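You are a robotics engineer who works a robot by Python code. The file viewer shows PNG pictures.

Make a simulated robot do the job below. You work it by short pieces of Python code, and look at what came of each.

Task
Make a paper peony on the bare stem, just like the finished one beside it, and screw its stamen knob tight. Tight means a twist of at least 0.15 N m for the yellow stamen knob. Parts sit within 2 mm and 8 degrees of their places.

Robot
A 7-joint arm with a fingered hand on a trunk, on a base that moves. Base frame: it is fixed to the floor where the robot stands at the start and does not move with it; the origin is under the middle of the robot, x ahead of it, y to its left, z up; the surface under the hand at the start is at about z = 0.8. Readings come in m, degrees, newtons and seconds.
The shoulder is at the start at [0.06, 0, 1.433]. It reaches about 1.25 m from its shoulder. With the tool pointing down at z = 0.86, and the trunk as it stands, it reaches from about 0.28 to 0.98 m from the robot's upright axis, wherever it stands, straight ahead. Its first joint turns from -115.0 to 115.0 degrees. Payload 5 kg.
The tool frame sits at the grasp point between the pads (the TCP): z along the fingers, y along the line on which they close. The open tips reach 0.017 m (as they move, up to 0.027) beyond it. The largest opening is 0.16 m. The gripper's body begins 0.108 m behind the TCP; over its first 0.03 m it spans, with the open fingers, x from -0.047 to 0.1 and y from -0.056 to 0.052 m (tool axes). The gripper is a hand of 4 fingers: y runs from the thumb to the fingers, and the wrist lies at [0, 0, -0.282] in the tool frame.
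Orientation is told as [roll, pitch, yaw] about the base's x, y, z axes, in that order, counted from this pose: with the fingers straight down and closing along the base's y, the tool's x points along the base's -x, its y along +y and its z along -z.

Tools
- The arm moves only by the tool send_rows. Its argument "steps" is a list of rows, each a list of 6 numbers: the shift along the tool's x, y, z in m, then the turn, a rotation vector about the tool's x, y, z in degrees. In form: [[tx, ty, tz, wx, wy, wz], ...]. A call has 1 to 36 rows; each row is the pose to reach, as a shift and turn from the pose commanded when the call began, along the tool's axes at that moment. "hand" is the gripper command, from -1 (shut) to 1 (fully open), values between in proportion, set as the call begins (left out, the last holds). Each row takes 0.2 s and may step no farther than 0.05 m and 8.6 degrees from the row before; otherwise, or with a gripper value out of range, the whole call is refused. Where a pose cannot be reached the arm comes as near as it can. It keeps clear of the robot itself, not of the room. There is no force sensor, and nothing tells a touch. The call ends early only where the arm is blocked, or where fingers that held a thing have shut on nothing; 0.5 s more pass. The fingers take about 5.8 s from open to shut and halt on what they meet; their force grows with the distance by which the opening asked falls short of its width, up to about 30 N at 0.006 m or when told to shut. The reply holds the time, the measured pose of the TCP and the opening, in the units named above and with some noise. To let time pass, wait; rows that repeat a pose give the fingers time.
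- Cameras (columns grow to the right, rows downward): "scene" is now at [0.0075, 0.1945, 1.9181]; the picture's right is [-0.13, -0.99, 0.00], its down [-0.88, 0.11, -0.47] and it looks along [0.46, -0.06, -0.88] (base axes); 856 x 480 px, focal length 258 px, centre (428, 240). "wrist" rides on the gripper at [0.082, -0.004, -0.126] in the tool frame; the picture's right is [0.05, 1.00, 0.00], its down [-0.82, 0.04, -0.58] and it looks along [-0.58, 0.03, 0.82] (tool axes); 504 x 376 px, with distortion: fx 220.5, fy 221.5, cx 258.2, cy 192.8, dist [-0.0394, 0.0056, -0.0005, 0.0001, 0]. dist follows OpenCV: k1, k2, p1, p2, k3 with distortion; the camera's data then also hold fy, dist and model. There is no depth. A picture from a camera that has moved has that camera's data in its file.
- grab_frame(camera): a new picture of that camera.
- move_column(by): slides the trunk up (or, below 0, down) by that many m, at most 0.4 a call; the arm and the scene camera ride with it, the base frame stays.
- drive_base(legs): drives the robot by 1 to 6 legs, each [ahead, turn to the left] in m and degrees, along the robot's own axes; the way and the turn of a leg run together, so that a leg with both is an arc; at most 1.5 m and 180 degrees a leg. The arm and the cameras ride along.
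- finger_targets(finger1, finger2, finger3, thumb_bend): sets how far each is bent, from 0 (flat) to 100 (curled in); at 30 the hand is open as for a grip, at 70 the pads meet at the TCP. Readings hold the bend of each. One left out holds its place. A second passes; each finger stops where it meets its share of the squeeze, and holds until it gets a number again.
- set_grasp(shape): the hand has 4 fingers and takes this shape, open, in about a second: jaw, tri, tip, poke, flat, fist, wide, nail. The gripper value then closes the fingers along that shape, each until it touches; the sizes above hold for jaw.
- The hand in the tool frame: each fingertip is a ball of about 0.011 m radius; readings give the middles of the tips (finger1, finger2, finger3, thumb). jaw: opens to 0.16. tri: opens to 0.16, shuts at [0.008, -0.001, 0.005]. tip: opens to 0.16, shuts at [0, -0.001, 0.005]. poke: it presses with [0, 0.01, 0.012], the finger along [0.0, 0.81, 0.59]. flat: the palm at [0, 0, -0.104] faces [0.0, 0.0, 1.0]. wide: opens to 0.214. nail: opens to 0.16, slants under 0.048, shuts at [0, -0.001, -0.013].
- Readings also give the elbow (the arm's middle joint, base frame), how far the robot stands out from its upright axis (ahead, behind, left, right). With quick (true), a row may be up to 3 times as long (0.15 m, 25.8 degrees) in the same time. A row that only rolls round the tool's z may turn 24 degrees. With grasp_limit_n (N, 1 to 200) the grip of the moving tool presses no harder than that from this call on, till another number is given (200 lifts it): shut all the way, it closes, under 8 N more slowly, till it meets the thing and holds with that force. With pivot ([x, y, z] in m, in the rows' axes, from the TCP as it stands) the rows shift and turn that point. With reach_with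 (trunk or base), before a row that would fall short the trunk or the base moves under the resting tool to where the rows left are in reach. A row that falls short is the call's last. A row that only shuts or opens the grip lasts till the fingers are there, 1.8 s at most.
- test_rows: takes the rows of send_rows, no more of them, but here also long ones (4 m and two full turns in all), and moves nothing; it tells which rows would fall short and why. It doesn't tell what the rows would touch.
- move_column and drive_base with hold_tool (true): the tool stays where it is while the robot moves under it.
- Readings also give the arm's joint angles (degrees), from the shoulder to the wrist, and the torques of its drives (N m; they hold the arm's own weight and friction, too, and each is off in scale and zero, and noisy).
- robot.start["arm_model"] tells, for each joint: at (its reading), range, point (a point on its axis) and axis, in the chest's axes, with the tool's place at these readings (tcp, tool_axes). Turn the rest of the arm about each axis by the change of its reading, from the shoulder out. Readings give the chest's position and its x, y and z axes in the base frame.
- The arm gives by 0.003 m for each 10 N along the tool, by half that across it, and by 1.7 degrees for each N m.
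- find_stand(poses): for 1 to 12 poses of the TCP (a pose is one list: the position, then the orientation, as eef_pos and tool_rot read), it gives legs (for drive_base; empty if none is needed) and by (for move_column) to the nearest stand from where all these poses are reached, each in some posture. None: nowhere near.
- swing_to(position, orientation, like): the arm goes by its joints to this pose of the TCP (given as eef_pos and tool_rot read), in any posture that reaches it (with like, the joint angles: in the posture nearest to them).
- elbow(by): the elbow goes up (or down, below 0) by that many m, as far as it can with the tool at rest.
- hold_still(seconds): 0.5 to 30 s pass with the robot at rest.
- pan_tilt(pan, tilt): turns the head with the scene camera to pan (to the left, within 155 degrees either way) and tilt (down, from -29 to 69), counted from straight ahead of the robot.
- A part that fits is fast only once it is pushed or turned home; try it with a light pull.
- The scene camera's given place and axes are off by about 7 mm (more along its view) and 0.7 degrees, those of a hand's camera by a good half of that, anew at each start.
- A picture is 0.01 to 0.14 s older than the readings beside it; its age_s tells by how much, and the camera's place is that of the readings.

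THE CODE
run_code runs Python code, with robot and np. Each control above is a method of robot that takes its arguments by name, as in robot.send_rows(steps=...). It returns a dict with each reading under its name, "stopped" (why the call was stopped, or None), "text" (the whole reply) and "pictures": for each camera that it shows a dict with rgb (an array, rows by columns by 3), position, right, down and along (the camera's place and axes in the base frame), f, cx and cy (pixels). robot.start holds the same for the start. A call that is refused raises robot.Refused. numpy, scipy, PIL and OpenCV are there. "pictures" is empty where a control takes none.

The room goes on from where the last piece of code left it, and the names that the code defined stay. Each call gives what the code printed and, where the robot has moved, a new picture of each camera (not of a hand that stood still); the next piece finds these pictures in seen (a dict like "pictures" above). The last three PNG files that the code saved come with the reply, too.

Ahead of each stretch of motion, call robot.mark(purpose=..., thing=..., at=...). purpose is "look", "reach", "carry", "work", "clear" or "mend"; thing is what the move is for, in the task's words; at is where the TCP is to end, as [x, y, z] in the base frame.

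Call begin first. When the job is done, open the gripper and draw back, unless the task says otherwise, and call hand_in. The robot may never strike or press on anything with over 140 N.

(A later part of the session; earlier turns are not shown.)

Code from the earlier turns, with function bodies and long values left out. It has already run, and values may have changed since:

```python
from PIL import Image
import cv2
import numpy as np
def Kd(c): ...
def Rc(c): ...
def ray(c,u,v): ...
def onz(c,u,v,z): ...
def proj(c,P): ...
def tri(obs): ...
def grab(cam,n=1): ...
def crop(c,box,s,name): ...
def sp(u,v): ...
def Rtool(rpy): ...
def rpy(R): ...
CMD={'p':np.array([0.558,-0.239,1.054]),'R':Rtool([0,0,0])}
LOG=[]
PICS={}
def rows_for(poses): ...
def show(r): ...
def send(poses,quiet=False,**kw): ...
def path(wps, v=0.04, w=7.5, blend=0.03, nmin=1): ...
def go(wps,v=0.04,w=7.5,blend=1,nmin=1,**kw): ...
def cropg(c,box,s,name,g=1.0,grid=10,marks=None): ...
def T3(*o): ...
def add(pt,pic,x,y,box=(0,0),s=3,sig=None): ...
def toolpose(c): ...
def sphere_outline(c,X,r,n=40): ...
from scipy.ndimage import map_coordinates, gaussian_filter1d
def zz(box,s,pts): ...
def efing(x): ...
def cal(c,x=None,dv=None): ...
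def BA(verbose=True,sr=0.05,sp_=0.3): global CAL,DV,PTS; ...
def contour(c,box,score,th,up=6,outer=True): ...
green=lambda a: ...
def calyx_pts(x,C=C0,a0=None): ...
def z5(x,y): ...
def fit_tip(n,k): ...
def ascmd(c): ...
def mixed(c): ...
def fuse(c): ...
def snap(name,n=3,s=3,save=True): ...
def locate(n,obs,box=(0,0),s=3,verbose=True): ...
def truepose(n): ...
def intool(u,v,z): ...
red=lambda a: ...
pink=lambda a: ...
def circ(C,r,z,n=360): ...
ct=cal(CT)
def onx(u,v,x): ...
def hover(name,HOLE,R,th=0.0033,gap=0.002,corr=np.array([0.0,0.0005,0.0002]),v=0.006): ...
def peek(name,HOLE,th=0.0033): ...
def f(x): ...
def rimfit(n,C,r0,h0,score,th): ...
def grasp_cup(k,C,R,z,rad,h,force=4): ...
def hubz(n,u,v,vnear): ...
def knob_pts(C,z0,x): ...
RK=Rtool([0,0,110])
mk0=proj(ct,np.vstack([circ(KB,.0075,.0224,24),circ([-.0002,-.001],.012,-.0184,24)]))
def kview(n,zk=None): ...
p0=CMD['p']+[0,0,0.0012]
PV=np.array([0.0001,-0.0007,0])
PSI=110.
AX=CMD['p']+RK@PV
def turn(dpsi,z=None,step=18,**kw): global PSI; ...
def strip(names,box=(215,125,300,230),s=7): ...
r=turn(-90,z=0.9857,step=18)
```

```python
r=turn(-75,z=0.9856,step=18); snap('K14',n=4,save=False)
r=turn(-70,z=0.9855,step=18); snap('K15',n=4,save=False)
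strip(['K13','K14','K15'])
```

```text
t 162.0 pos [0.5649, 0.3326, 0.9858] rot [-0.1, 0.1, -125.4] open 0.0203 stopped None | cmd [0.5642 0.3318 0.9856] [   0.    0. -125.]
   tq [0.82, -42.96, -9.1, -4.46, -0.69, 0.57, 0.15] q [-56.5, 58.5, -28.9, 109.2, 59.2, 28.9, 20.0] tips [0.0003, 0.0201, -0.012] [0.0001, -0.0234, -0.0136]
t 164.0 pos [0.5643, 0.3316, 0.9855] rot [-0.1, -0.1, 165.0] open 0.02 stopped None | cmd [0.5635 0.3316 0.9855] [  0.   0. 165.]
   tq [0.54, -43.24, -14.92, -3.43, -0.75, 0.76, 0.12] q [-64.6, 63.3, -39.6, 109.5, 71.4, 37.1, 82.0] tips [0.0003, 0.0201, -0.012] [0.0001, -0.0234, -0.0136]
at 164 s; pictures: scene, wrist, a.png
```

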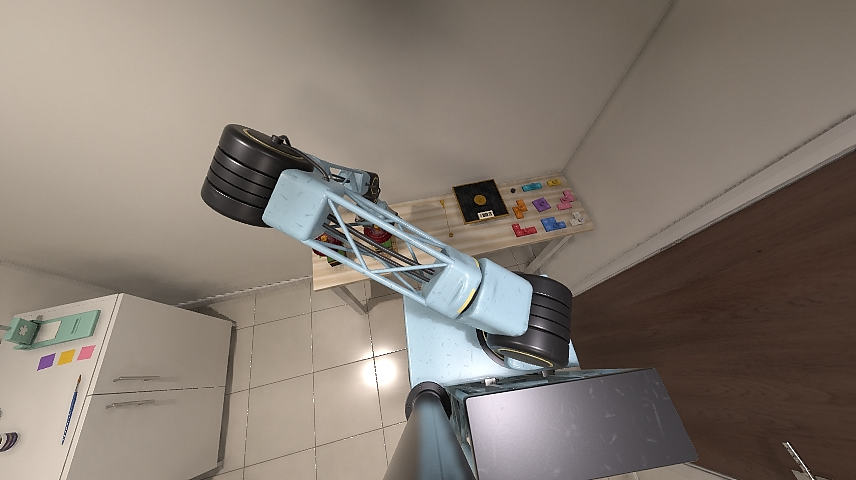

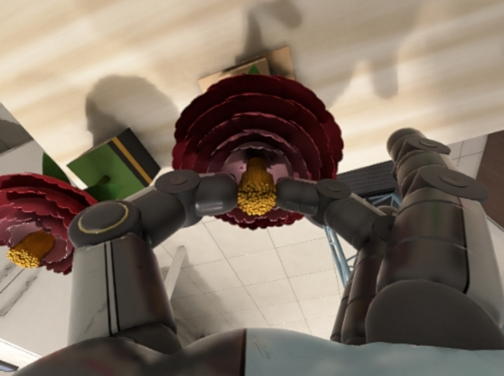

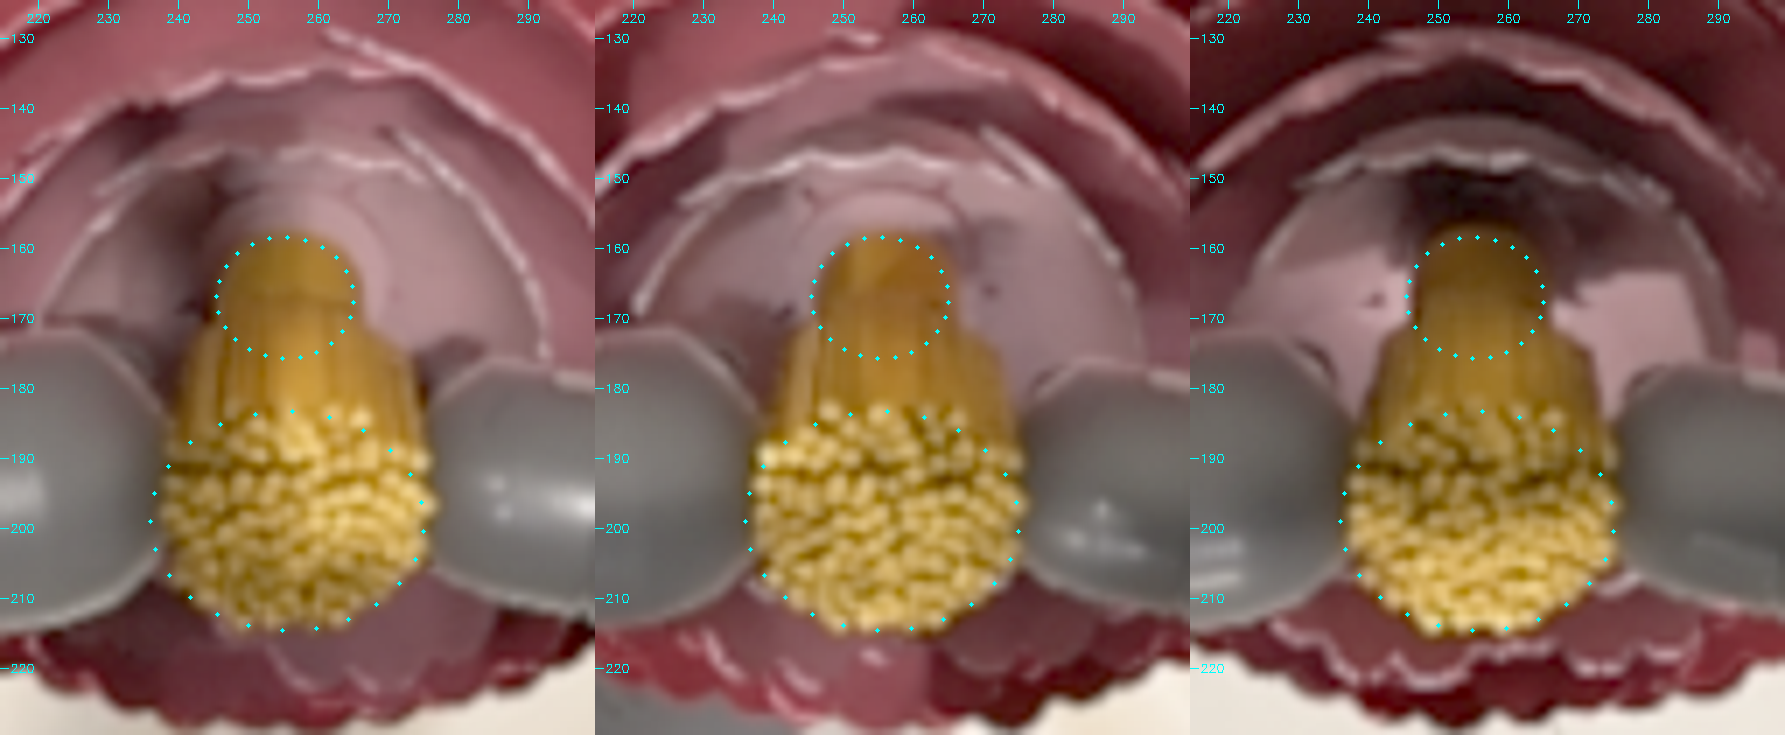

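```python
r=turn(-55,z=0.9854,step=20); snap('K16',n=4,save=False)
r=send([(CMD['p'],CMD['R'])],hand=-0.64); print(r['fingertips'])
snap('K17',n=6,save=False)
strip(['K10','K16','K17'])
print(r['text'])
```

```text
t 165.2 pos [0.5631, 0.3318, 0.9855] rot [0.1, -0.3, 109.7] open 0.0202 stopped None | cmd [0.563  0.3321 0.9854] [  0.   0. 110.]
   tq [0.86, -42.81, -17.24, -3.97, -0.95, 0.81, 0.17] q [-69.0, 67.0, -45.7, 109.6, 77.0, 42.7, 134.9] tips [0.0003, 0.0201, -0.012] [0.0001, -0.0234, -0.0136]
t 166.7 pos [0.5633, 0.3317, 0.9862] rot [0.2, -0.3, 109.9] open 0.0287 stopped None | cmd [0.563  0.3321 0.9854] [  0.   0. 110.]
[[0.0298, 0.1114, -0.004], [0.0, 0.0244, -0.0119], [-0.0301, 0.1153, -0.006], [-0.0003, -0.0273, -0.0139]]
t: 166.7
eef_pos: [0.5633, 0.3317, 0.9862]
tool_rot: [0.2, -0.3, 109.9]
opening: 0.0287
shape: nail
bend: [14.0, 69.0, 9.0, 53.0]
fingertips: [[0.0298, 0.1114, -0.004], [0.0, 0.0244, -0.0119], [-0.0301, 0.1153, -0.006], [-0.0003, -0.0273, -0.0139]]
joint angles: [-69.0, 66.9, -45.7, 109.5, 76.9, 42.7, 134.7]
joint torques: [-1.13, -42.47, -16.63, -3.18, -0.45, 0.84, 0.03]
elbow: [0.2579, 0.4312, 1.5984]
joints allow a turn about the tool's z of: [40.0, -360.0]
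trunk travel left (down, up): [-0.788, 0.202]
robot x, y, heading: [-0.0004, -0.0009, -0.1]
stands out: [0.655, 0.31, 0.52, 0.35]
chest position: [0.0004, -0.0002, 1.4323]
chest axes: [[1.0, 0.0, 0.0], [0.0, 1.0, -0.0003], [0.0, 0.0003, 1.0]]
head pan, tilt: [-7.3, 62.2]
at 167 s; pictures: scene, wrist, a.png
```

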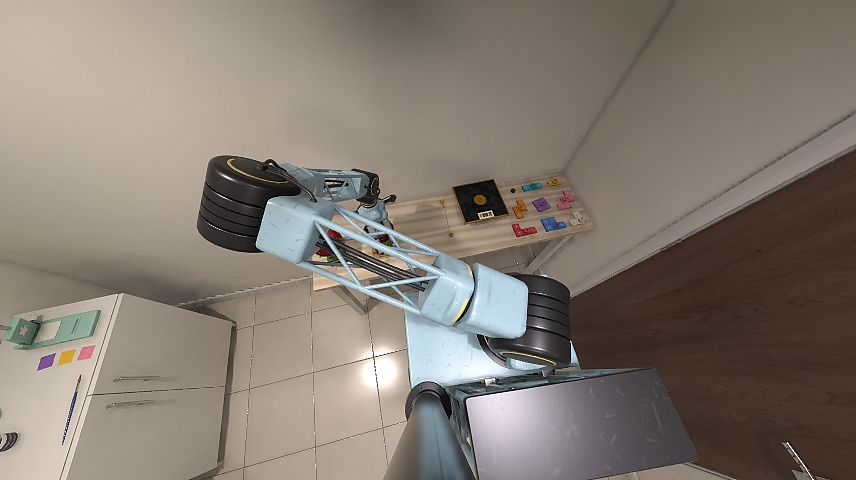

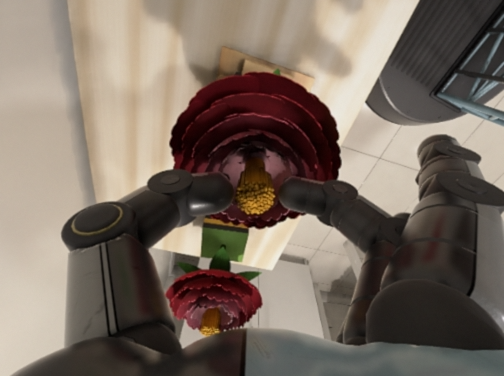

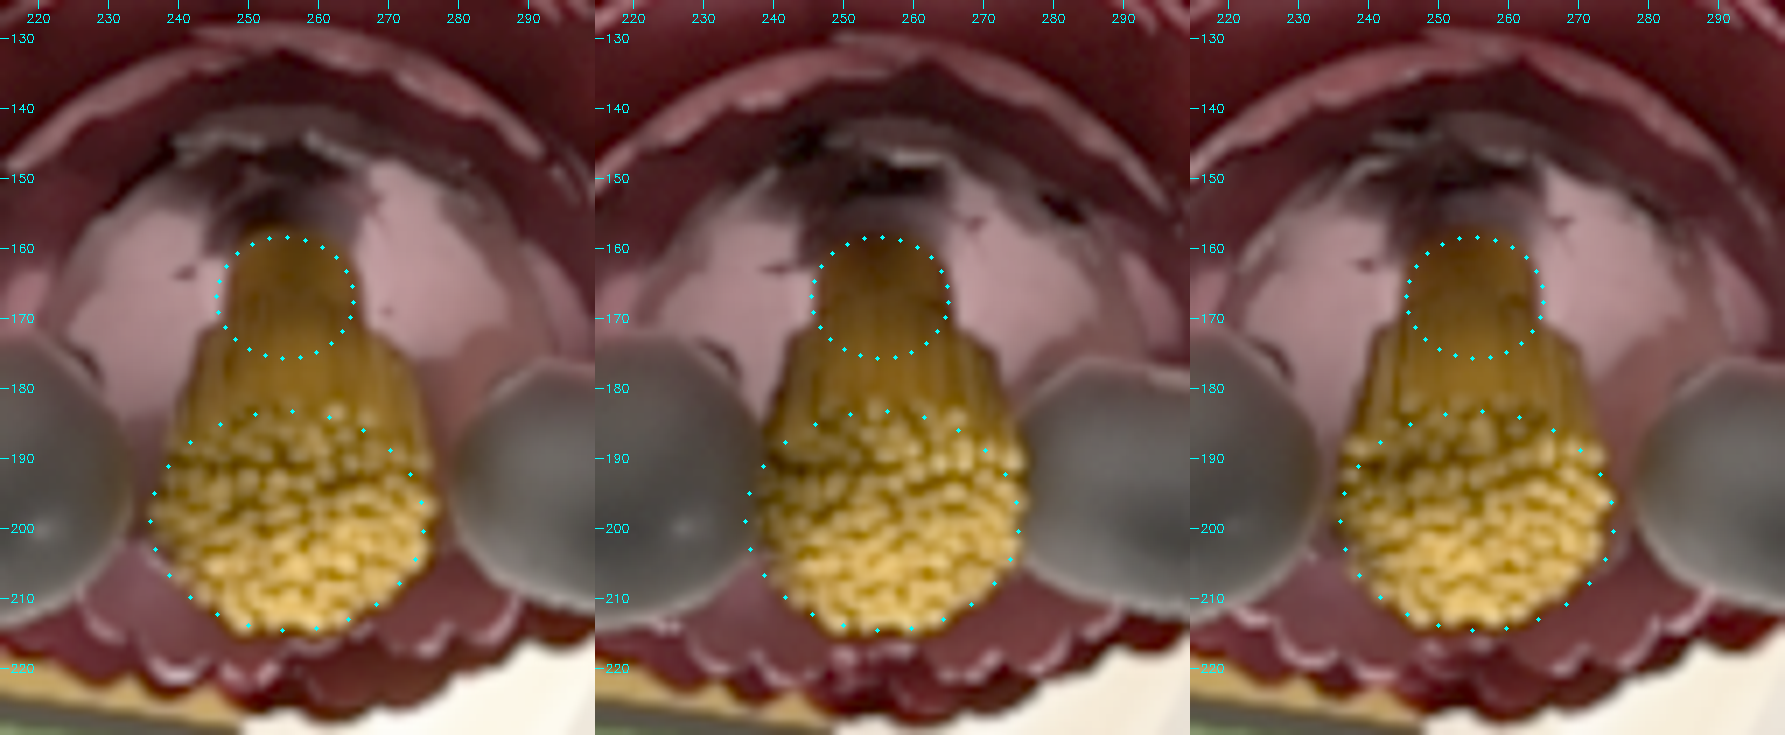

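```python
def rewind(deg,zend,lift=0.003):
    global PSI
    n=int(np.ceil(deg/23.5))+1; z0=CMD['p'][2]; w=np.ones(n); w[0]=w[-1]=.5; f=np.cumsum(w)/w.sum(); rows=[]
    for i,k in enumerate(f):
        R=Rtool([0,0,PSI+deg*k]); p=AX-R@PV; p[2]=z0+(zend-z0)*k+lift*min(1,(i+1)/1.5,(n-1-i)/2)
        rows.append([float(x) for x in np.r_[CMD['R'].T@(p-CMD['p']),0,0,-deg*k]])
    r=robot.send_rows(steps=rows,hand=-0.59); CMD['p'],CMD['R']=p,R; PSI+=deg; show(r); print('   tq',r['joint torques'],'q',r['joint angles']); return r
r=rewind(360,0.986); snap('K18',n=4,save=False)
if not r['stopped']:
    r=send([(CMD['p'],CMD['R'])],hand=-1,grasp_limit_n=10); print(r['joint torques'],r['fingertips']); snap('K19',n=4,save=False)
    r=turn(-140,z=0.9857,step=20); snap('K20',n=4,save=False)
    strip(['K18','K19','K20'])
```

```text
Traceback (most recent call last):
  File "code86", line 9, in <module>
    r=rewind(360,0.986); snap('K18',n=4,save=False)
  File "code86", line 8, in rewind
    r=robot.send_rows(steps=rows,hand=-0.59); CMD['p'],CMD['R']=p,R; PSI+=deg; show(r); print('   tq',r['joint torques'],'q',r['joint angles']); return r
Refused: row 1 steps farther than a row can; nothing moved
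at 167 s; pictures: scene, wrist
```

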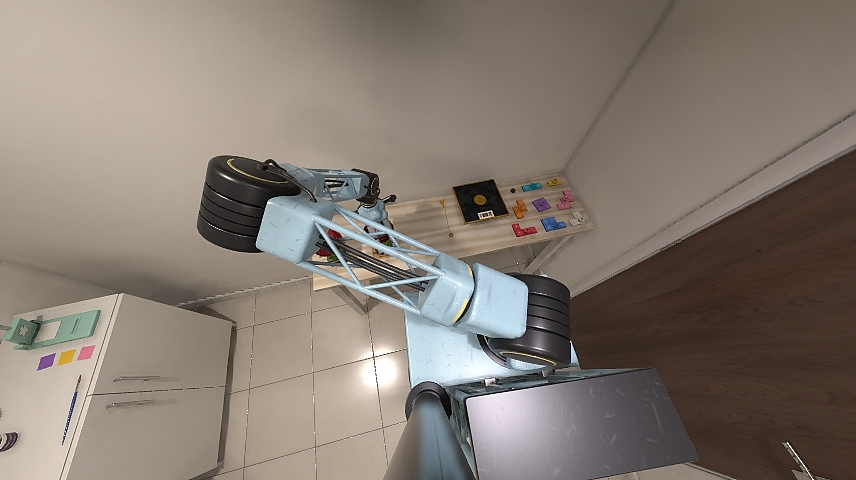

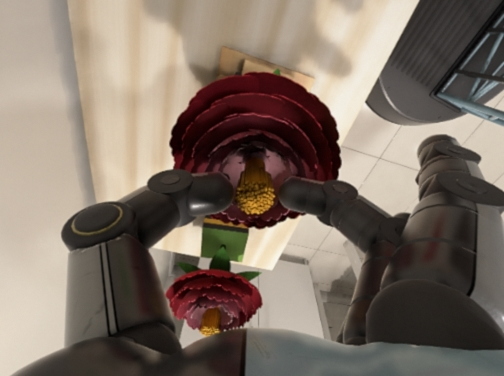

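```python
def rewind(deg,zend,lift=0.002):
    global PSI
    m=int(np.ceil((deg-16)/23.5)); angs_=[8]+list(8+(deg-16)*np.arange(1,m+1)/m)+[deg]; rows=[]
    for a in angs_:
        R=Rtool([0,0,PSI+a]); p=AX-R@PV; p[2]=zend+(lift if a<deg else 0)
        rows.append([float(x) for x in np.r_[CMD['R'].T@(p-CMD['p']),0,0,-a]])
    r=robot.send_rows(steps=rows,hand=-0.59); CMD['p'],CMD['R']=p,R; PSI+=deg; show(r); print('   tq',r['joint torques'],'q',r['joint angles']); return r
r=rewind(360,0.986); snap('K18',n=4,save=False)
if not r['stopped']:
    r=send([(CMD['p'],CMD['R'])],hand=-1,grasp_limit_n=10); print(r['joint torques'],r['fingertips']); snap('K19',n=4,save=False)
    r=turn(-140,z=0.9857,step=20); snap('K20',n=4,save=False)
    strip(['K18','K19','K20'])
```

```text
t 170.7 pos [0.5635, 0.3314, 0.9867] rot [-0.1, -0.1, 110.5] open 0.0335 stopped None | cmd [0.563  0.3321 0.986 ] [  0.   0. 110.]
   tq [0.5, -42.12, 9.94, -5.5, -0.38, 0.66, 0.24] q [-15.2, 56.4, 22.4, 109.6, -50.5, 24.2, -124.6]
t 172.2 pos [0.5633, 0.3316, 0.9858] rot [0.0, -0.1, 110.1] open 0.0205 stopped None | cmd [0.563  0.3321 0.986 ] [  0.   0. 110.]
[0.28, -45.35, 10.38, -5.4, -0.44, 0.84, 0.2] [[0.0299, 0.1131, -0.0051], [0.0005, 0.0185, -0.0116], [-0.0298, 0.113, -0.0054], [-0.0004, -0.024, -0.0136]]
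t 174.3 pos [0.5647, 0.332, 0.9852] rot [0.0, 0.0, -30.1] open 0.0195 stopped None | cmd [0.5642 0.3328 0.9857] [  0.   0. -30.]
   tq [1.04, -43.42, -1.65, -5.48, -0.63, 0.79, 0.17] q [-35.1, 53.5, -2.1, 109.3, 5.3, 17.4, -31.1] tips [0.0005, 0.0185, -0.0116] [-0.0004, -0.024, -0.0136]
at 174 s; pictures: scene, wrist, a.png
```

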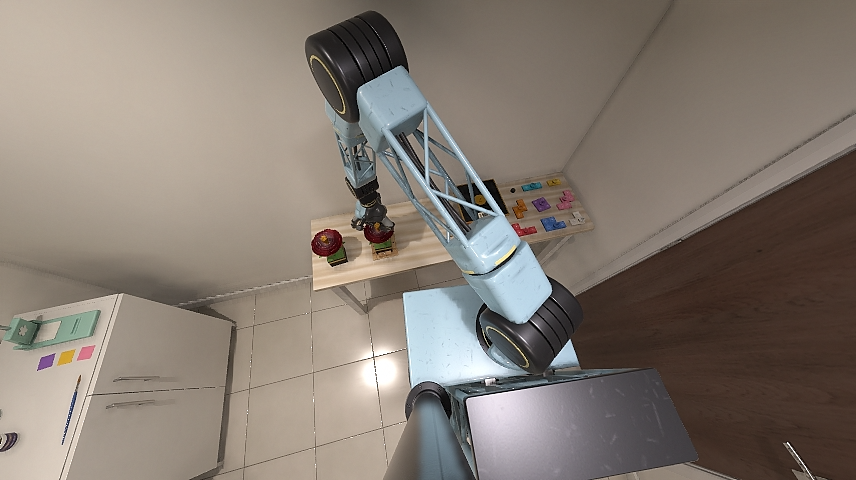

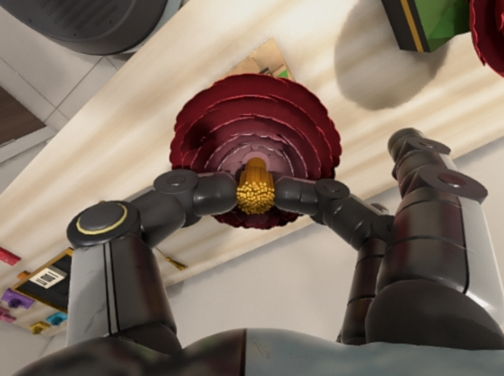

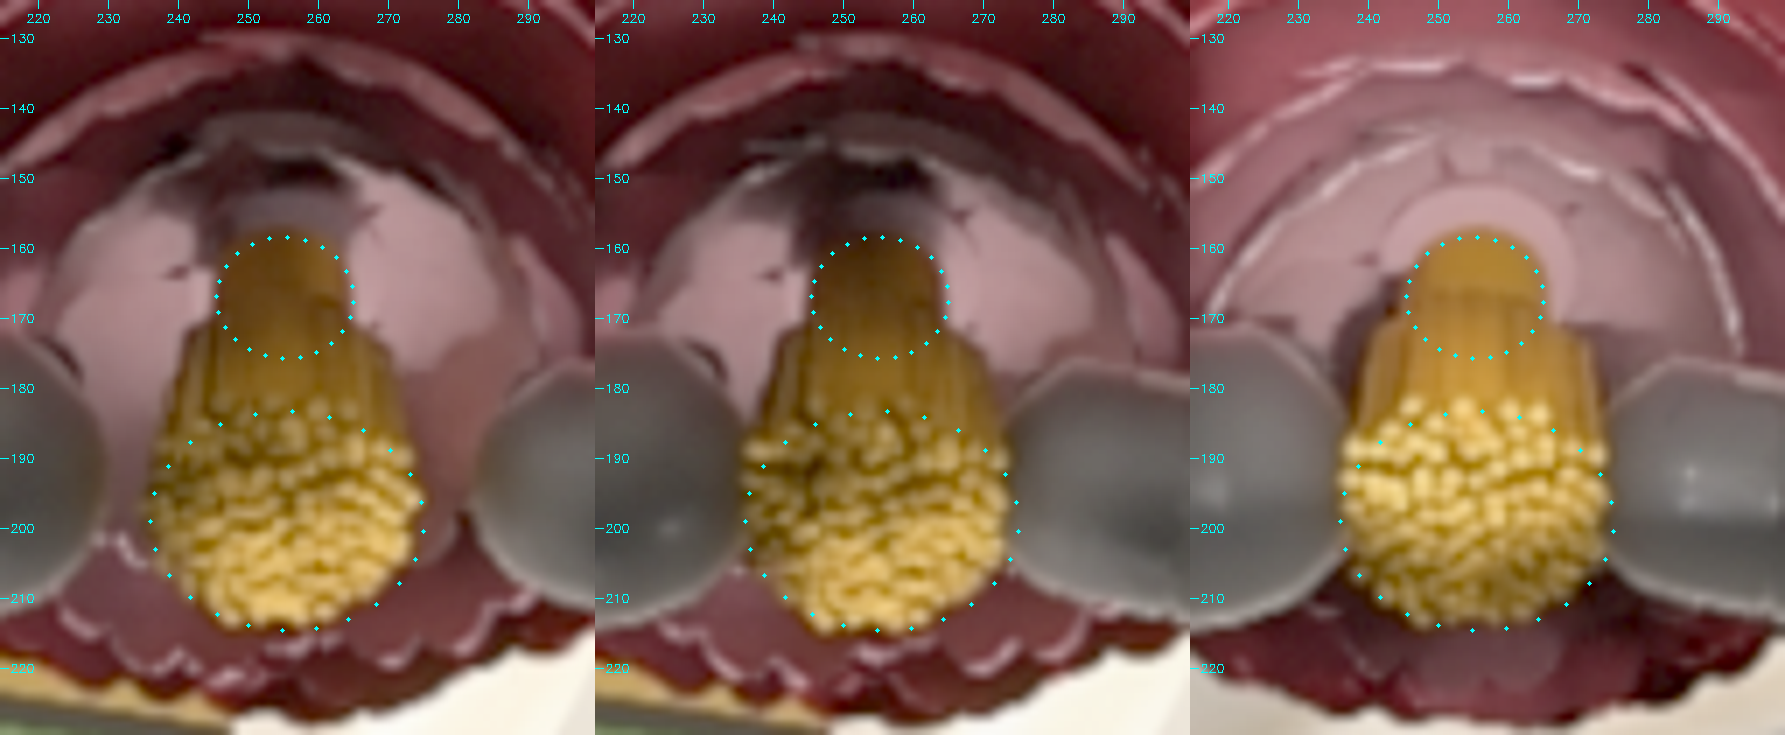

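```python
def rect(n,ztop,N=90,res=0.0004):
    g_=(np.arange(N)-(N-1)/2)*res; X,Y=np.meshgrid(g_,g_,indexing='ij')
    q=proj(ct,np.c_[-X.ravel(),Y.ravel()-.001,np.full(N*N,ztop)])
    a=np.log(PICS[n]['rgb'][...,:2].astype(float).sum(2)+10)
    im=map_coordinates(a,[q[:,1],q[:,0]],order=3).reshape(N,N).astype(np.float32)
    return im-cv2.GaussianBlur(im,(0,0),2.5)
def krot(n,ztop=-0.0165,ref='K16',zref=-0.0168):
    A=rect(ref,zref);B=rect(n,ztop);N=90; yy,xx=np.mgrid[:56,:56]; m=(((xx-27.5)**2+(yy-27.5)**2)<27**2).astype(np.float32); best=[]
    for a in np.arange(-180,180,1.):
        T=cv2.warpAffine(A,cv2.getRotationMatrix2D((44.5,44.5),a,1),(N,N),flags=cv2.INTER_CUBIC)[17:73,17:73]
        s=cv2.matchTemplate(B,T,cv2.TM_CCORR_NORMED,mask=m)[7:-7,7:-7]; best.append((s.max(),a))
    b=max(best); return round(b[1],1),round(float(b[0]),2)
for n in ['K3','K9']+['K%d'%i for i in range(10,21)]: print(n,krot(n))
r=turn(-110,z=0.9855,step=20); snap('K21',n=4,save=False); print(krot('K21'))
if abs(krot('K21')[0]-krot('K20')[0])<15:
    r=turn(-110,z=0.9853,step=20); snap('K22',n=4,save=False); print(krot('K22')); strip(['K20','K21','K22'])
else: strip(['K19','K20','K21'])
```

```text
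K3 (np.float64(-1.0), 0.75)
K9 (np.float64(-2.0), 0.77)
K10 (np.float64(-2.0), 0.81)
K11 (np.float64(-2.0), 0.81)
K12 (np.float64(0.0), 0.77)
K13 (np.float64(0.0), 0.75)
K14 (np.float64(0.0), 0.8)
K15 (np.float64(0.0), 0.8)
K16 (np.float64(0.0), 0.96)
K17 (np.float64(0.0), 0.76)
K18 (np.float64(-1.0), 0.74)
K19 (np.float64(0.0), 0.73)
K20 (np.float64(1.0), 0.74)
t 176.1 pos [0.5658, 0.3325, 0.9866] rot [-0.3, 0.0, -140.2] open 0.0195 stopped None | cmd [0.5641 0.3317 0.9855] [   0.    0. -140.]
   tq [0.41, -44.16, -9.46, -4.7, -0.64, 0.63, 0.1] q [-50.7, 56.3, -21.7, 109.4, 49.6, 24.2, 41.5] tips [0.0005, 0.0185, -0.0116] [-0.0004, -0.024, -0.0136]
(np.float64(1.0), 0.76)
t 178.0 pos [0.5653, 0.3328, 0.9864] rot [-0.1, -0.3, 110.0] open 0.0193 stopped None | cmd [0.563  0.3321 0.9853] [  0.   0. 110.]
   tq [-0.46, -43.83, -16.33, -4.48, -0.52, 0.51, 0.17] q [-65.7, 64.2, -41.1, 109.5, 73.0, 38.5, 136.4] tips [0.0005, 0.0185, -0.0116] [-0.0004, -0.024, -0.0136]
(np.float64(1.0), 0.75)
at 178 s; pictures: scene, wrist, a.png
```

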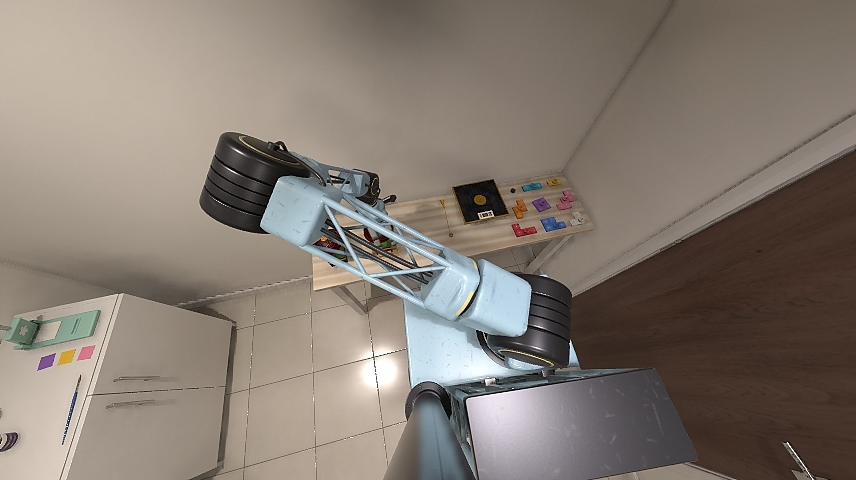

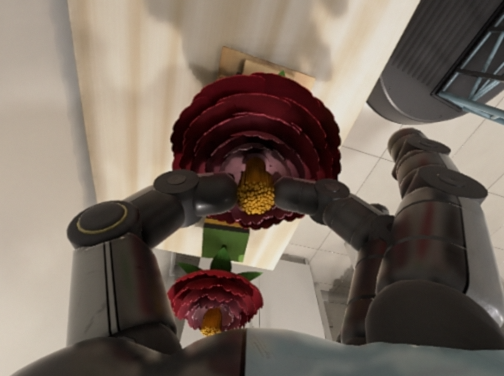

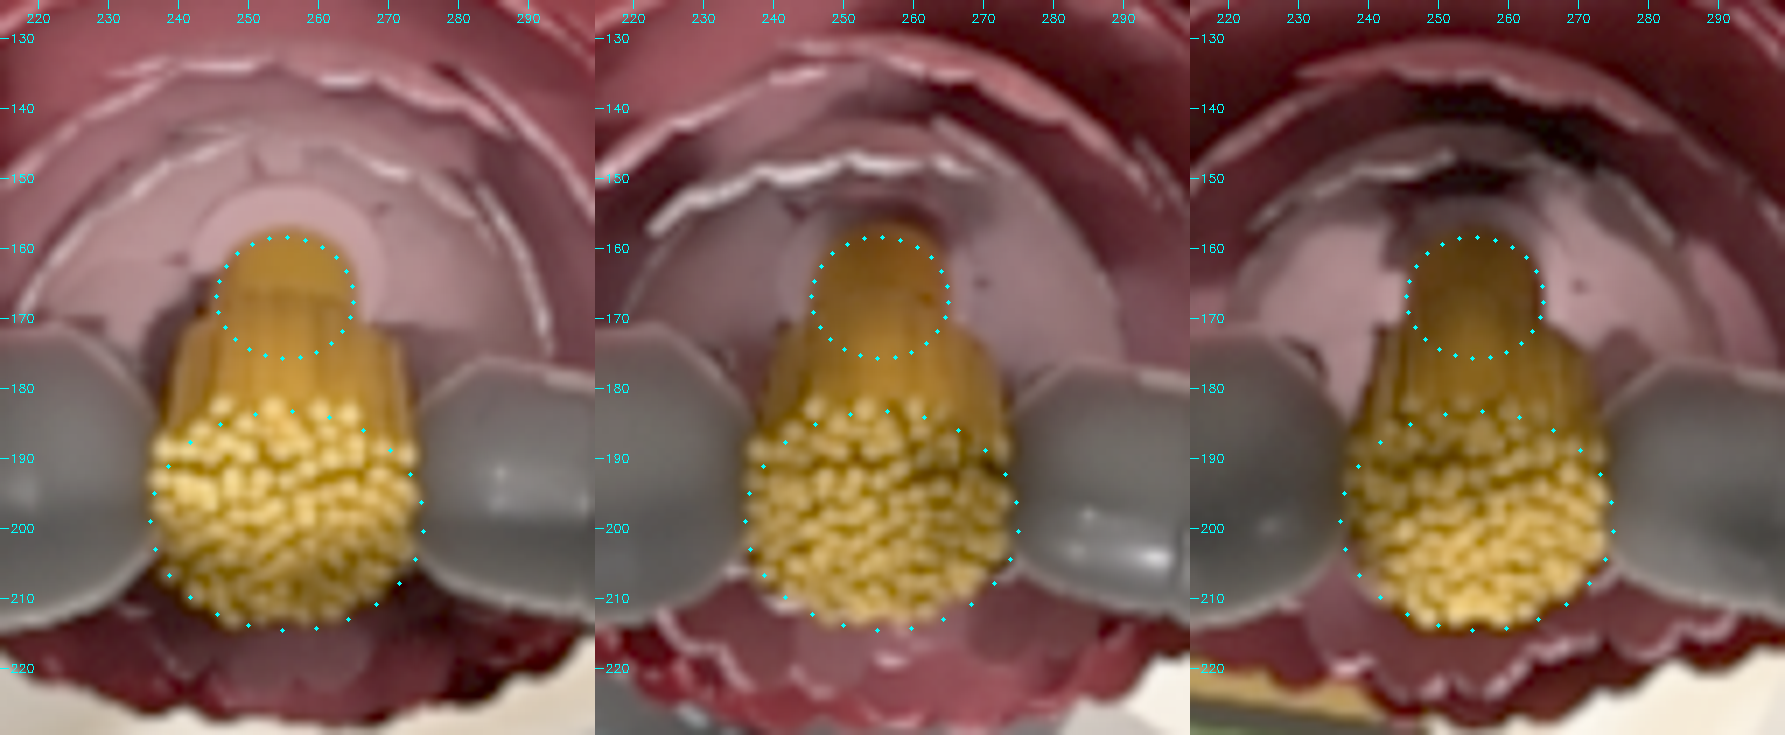

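```python
snap('K23')
strip(['K16','K20','K23'])
c=grab('scene',3); Image.fromarray(c['rgb'].astype(np.uint8)).resize((1712,960)).save('s.png')
print(krot('K23'))
print(LOG[-1][2]['text'])
```

```text
(np.float64(1.0), 0.75)
t: 178.0
eef_pos: [0.5653, 0.3328, 0.9864]
tool_rot: [-0.1, -0.3, 110.0]
opening: 0.0193
shape: nail
bend: [27.0, 71.0, 27.0, 55.0]
fingertips: [[0.0302, 0.0948, 0.0051], [0.0005, 0.0185, -0.0116], [-0.0296, 0.0952, 0.0037], [-0.0004, -0.024, -0.0136]]
joint angles: [-65.7, 64.2, -41.1, 109.5, 73.0, 38.5, 136.4]
joint torques: [-0.46, -43.83, -16.33, -4.48, -0.52, 0.51, 0.17]
elbow: [0.2777, 0.4114, 1.6193]
joints allow a turn about the tool's z of: [40.0, -360.0]
trunk travel left (down, up): [-0.788, 0.202]
robot x, y, heading: [-0.0004, -0.0009, -0.1]
stands out: [0.654, 0.31, 0.501, 0.35]
chest position: [0.0006, -0.0003, 1.434]
chest axes: [[1.0, 0.0, -0.0003], [0.0, 1.0, 0.0], [0.0003, 0.0, 1.0]]
head pan, tilt: [-7.3, 62.2]
at 178 s; pictures: K23.png, a.png, s.png
```

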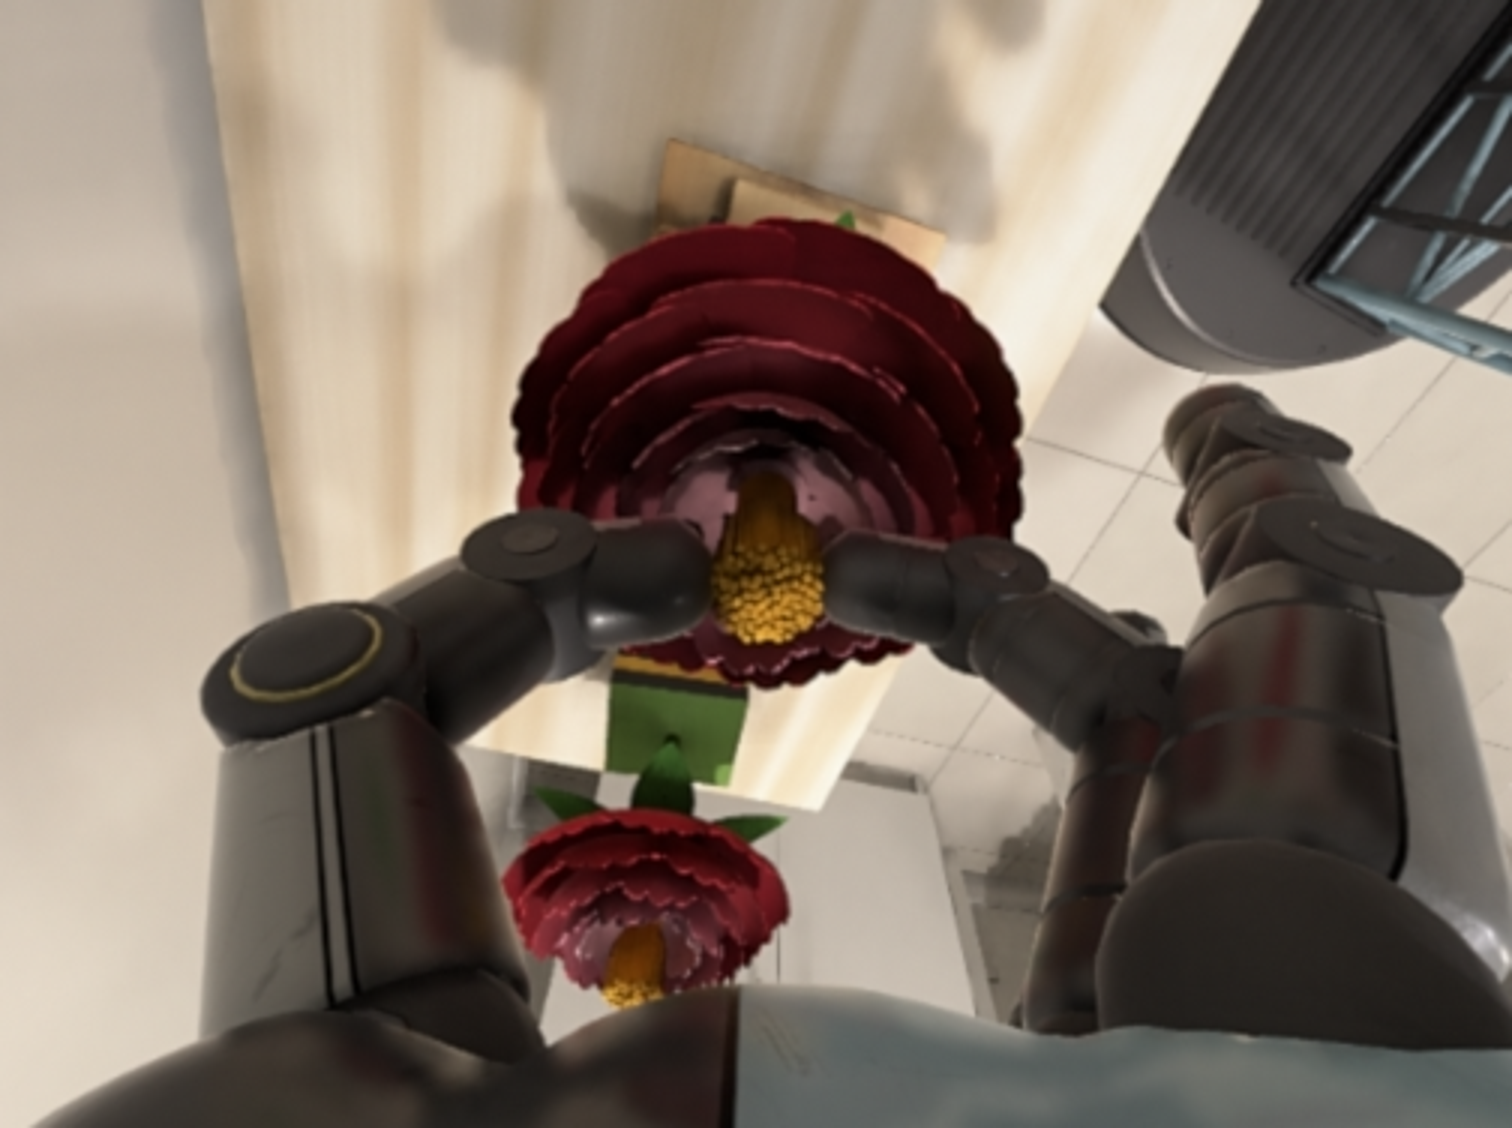

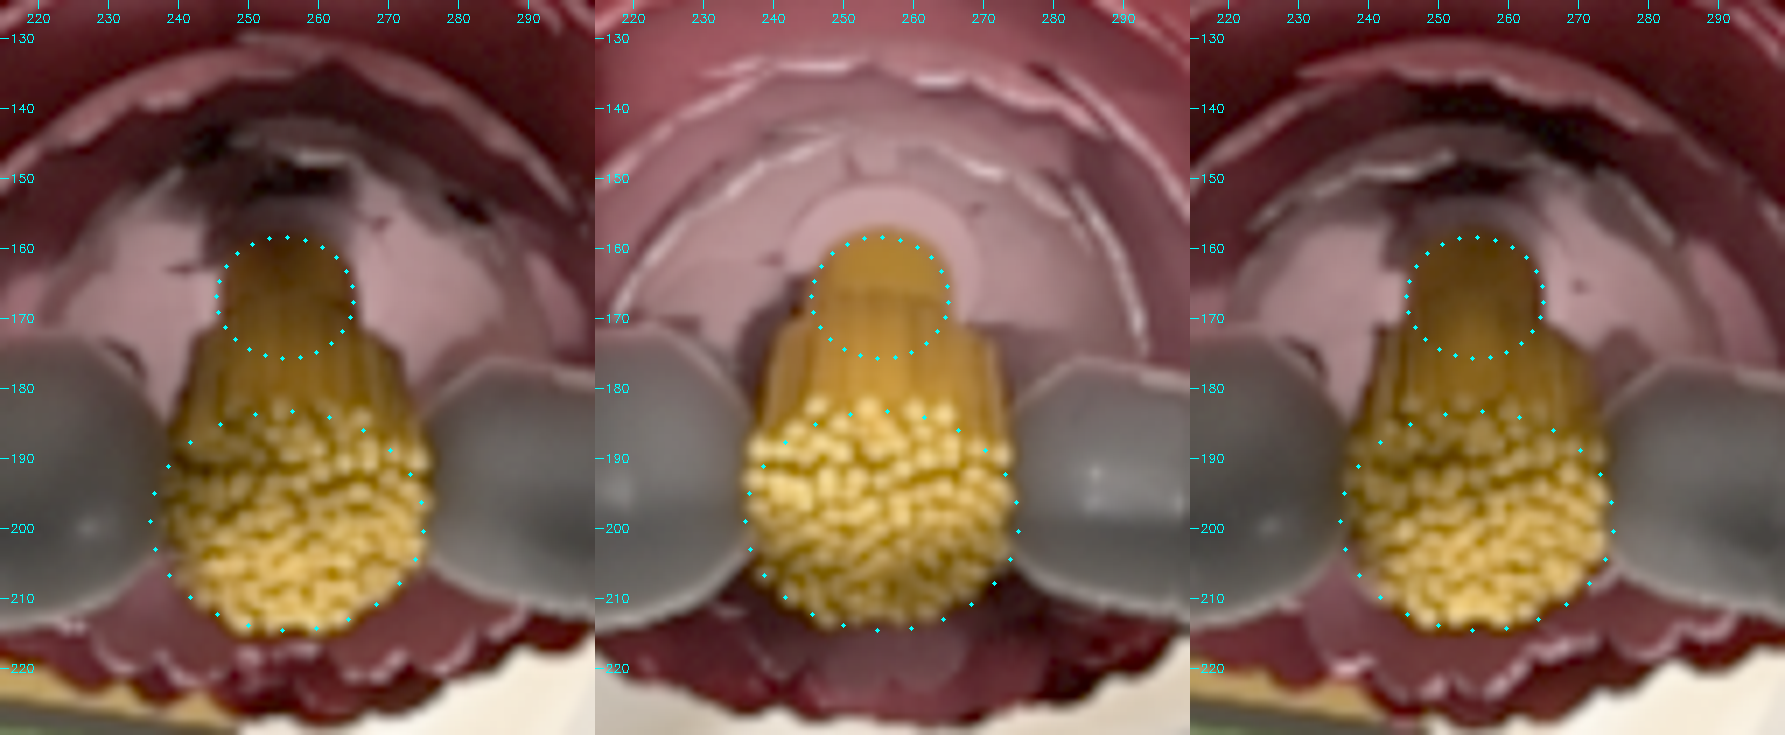

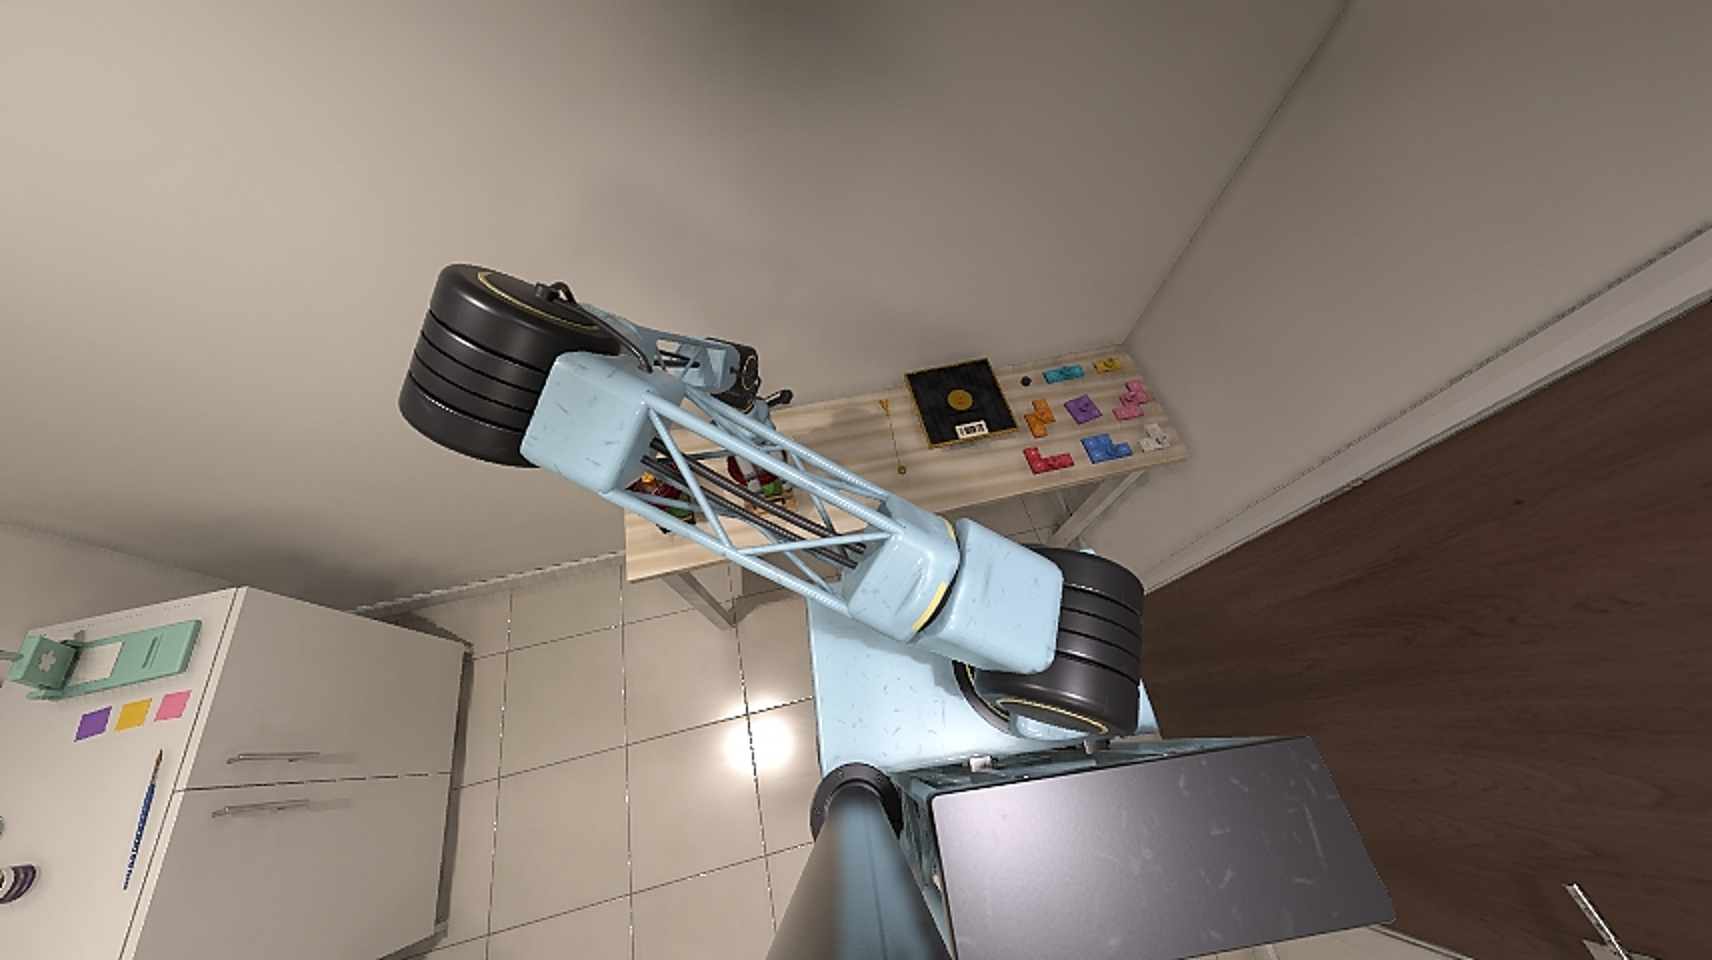

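```python
robot.mark(purpose='work',thing='yellow stamen knob',at=[0.563,0.332,0.986])
send([(CMD['p'],CMD['R'])],hand=-0.64)
rewind(360,0.986)
snap('K24',save=False)
send([(CMD['p'],CMD['R'])],hand=-1,grasp_limit_n=12)
snap('K25',save=False); print(krot('K25'))
r=turn(-180,z=0.9857,step=20)
snap('K26'); print(krot('K26'))
strip(['K24','K25','K26'])
```

```text
t 179.5 pos [0.5635, 0.3325, 0.9864] rot [-0.1, -0.2, 110.1] open 0.0309 stopped None | cmd [0.563  0.3321 0.9853] [  0.   0. 110.]
t 183.6 pos [0.5628, 0.332, 0.9871] rot [0.0, 0.2, 110.0] open 0.0324 stopped None | cmd [0.563  0.3321 0.986 ] [  0.   0. 110.]
   tq [-0.47, -41.95, 9.29, -4.97, -0.35, 0.76, 0.13] q [-15.8, 56.2, 22.0, 109.6, -49.9, 24.2, -124.5]
t 185.2 pos [0.5642, 0.3324, 0.985] rot [0.0, 0.1, 109.8] open 0.0204 stopped None | cmd [0.563  0.3321 0.986 ] [  0.   0. 110.]
(np.float64(2.0), 0.72)
t 187.7 pos [0.5652, 0.3319, 0.986] rot [0.0, 0.1, -70.0] open 0.0194 stopped None | cmd [0.5644 0.3324 0.9857] [  0.   0. -70.]
   tq [-0.94, -45.27, -2.97, -5.45, -0.64, 0.54, 0.22] q [-40.6, 54.1, -9.0, 109.2, 23.8, 18.7, -7.3] tips [0.0004, 0.018, -0.0122] [-0.0009, -0.0225, -0.0141]
(np.float64(2.0), 0.75)
at 188 s; pictures: scene, wrist, K26.png, a.png
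```

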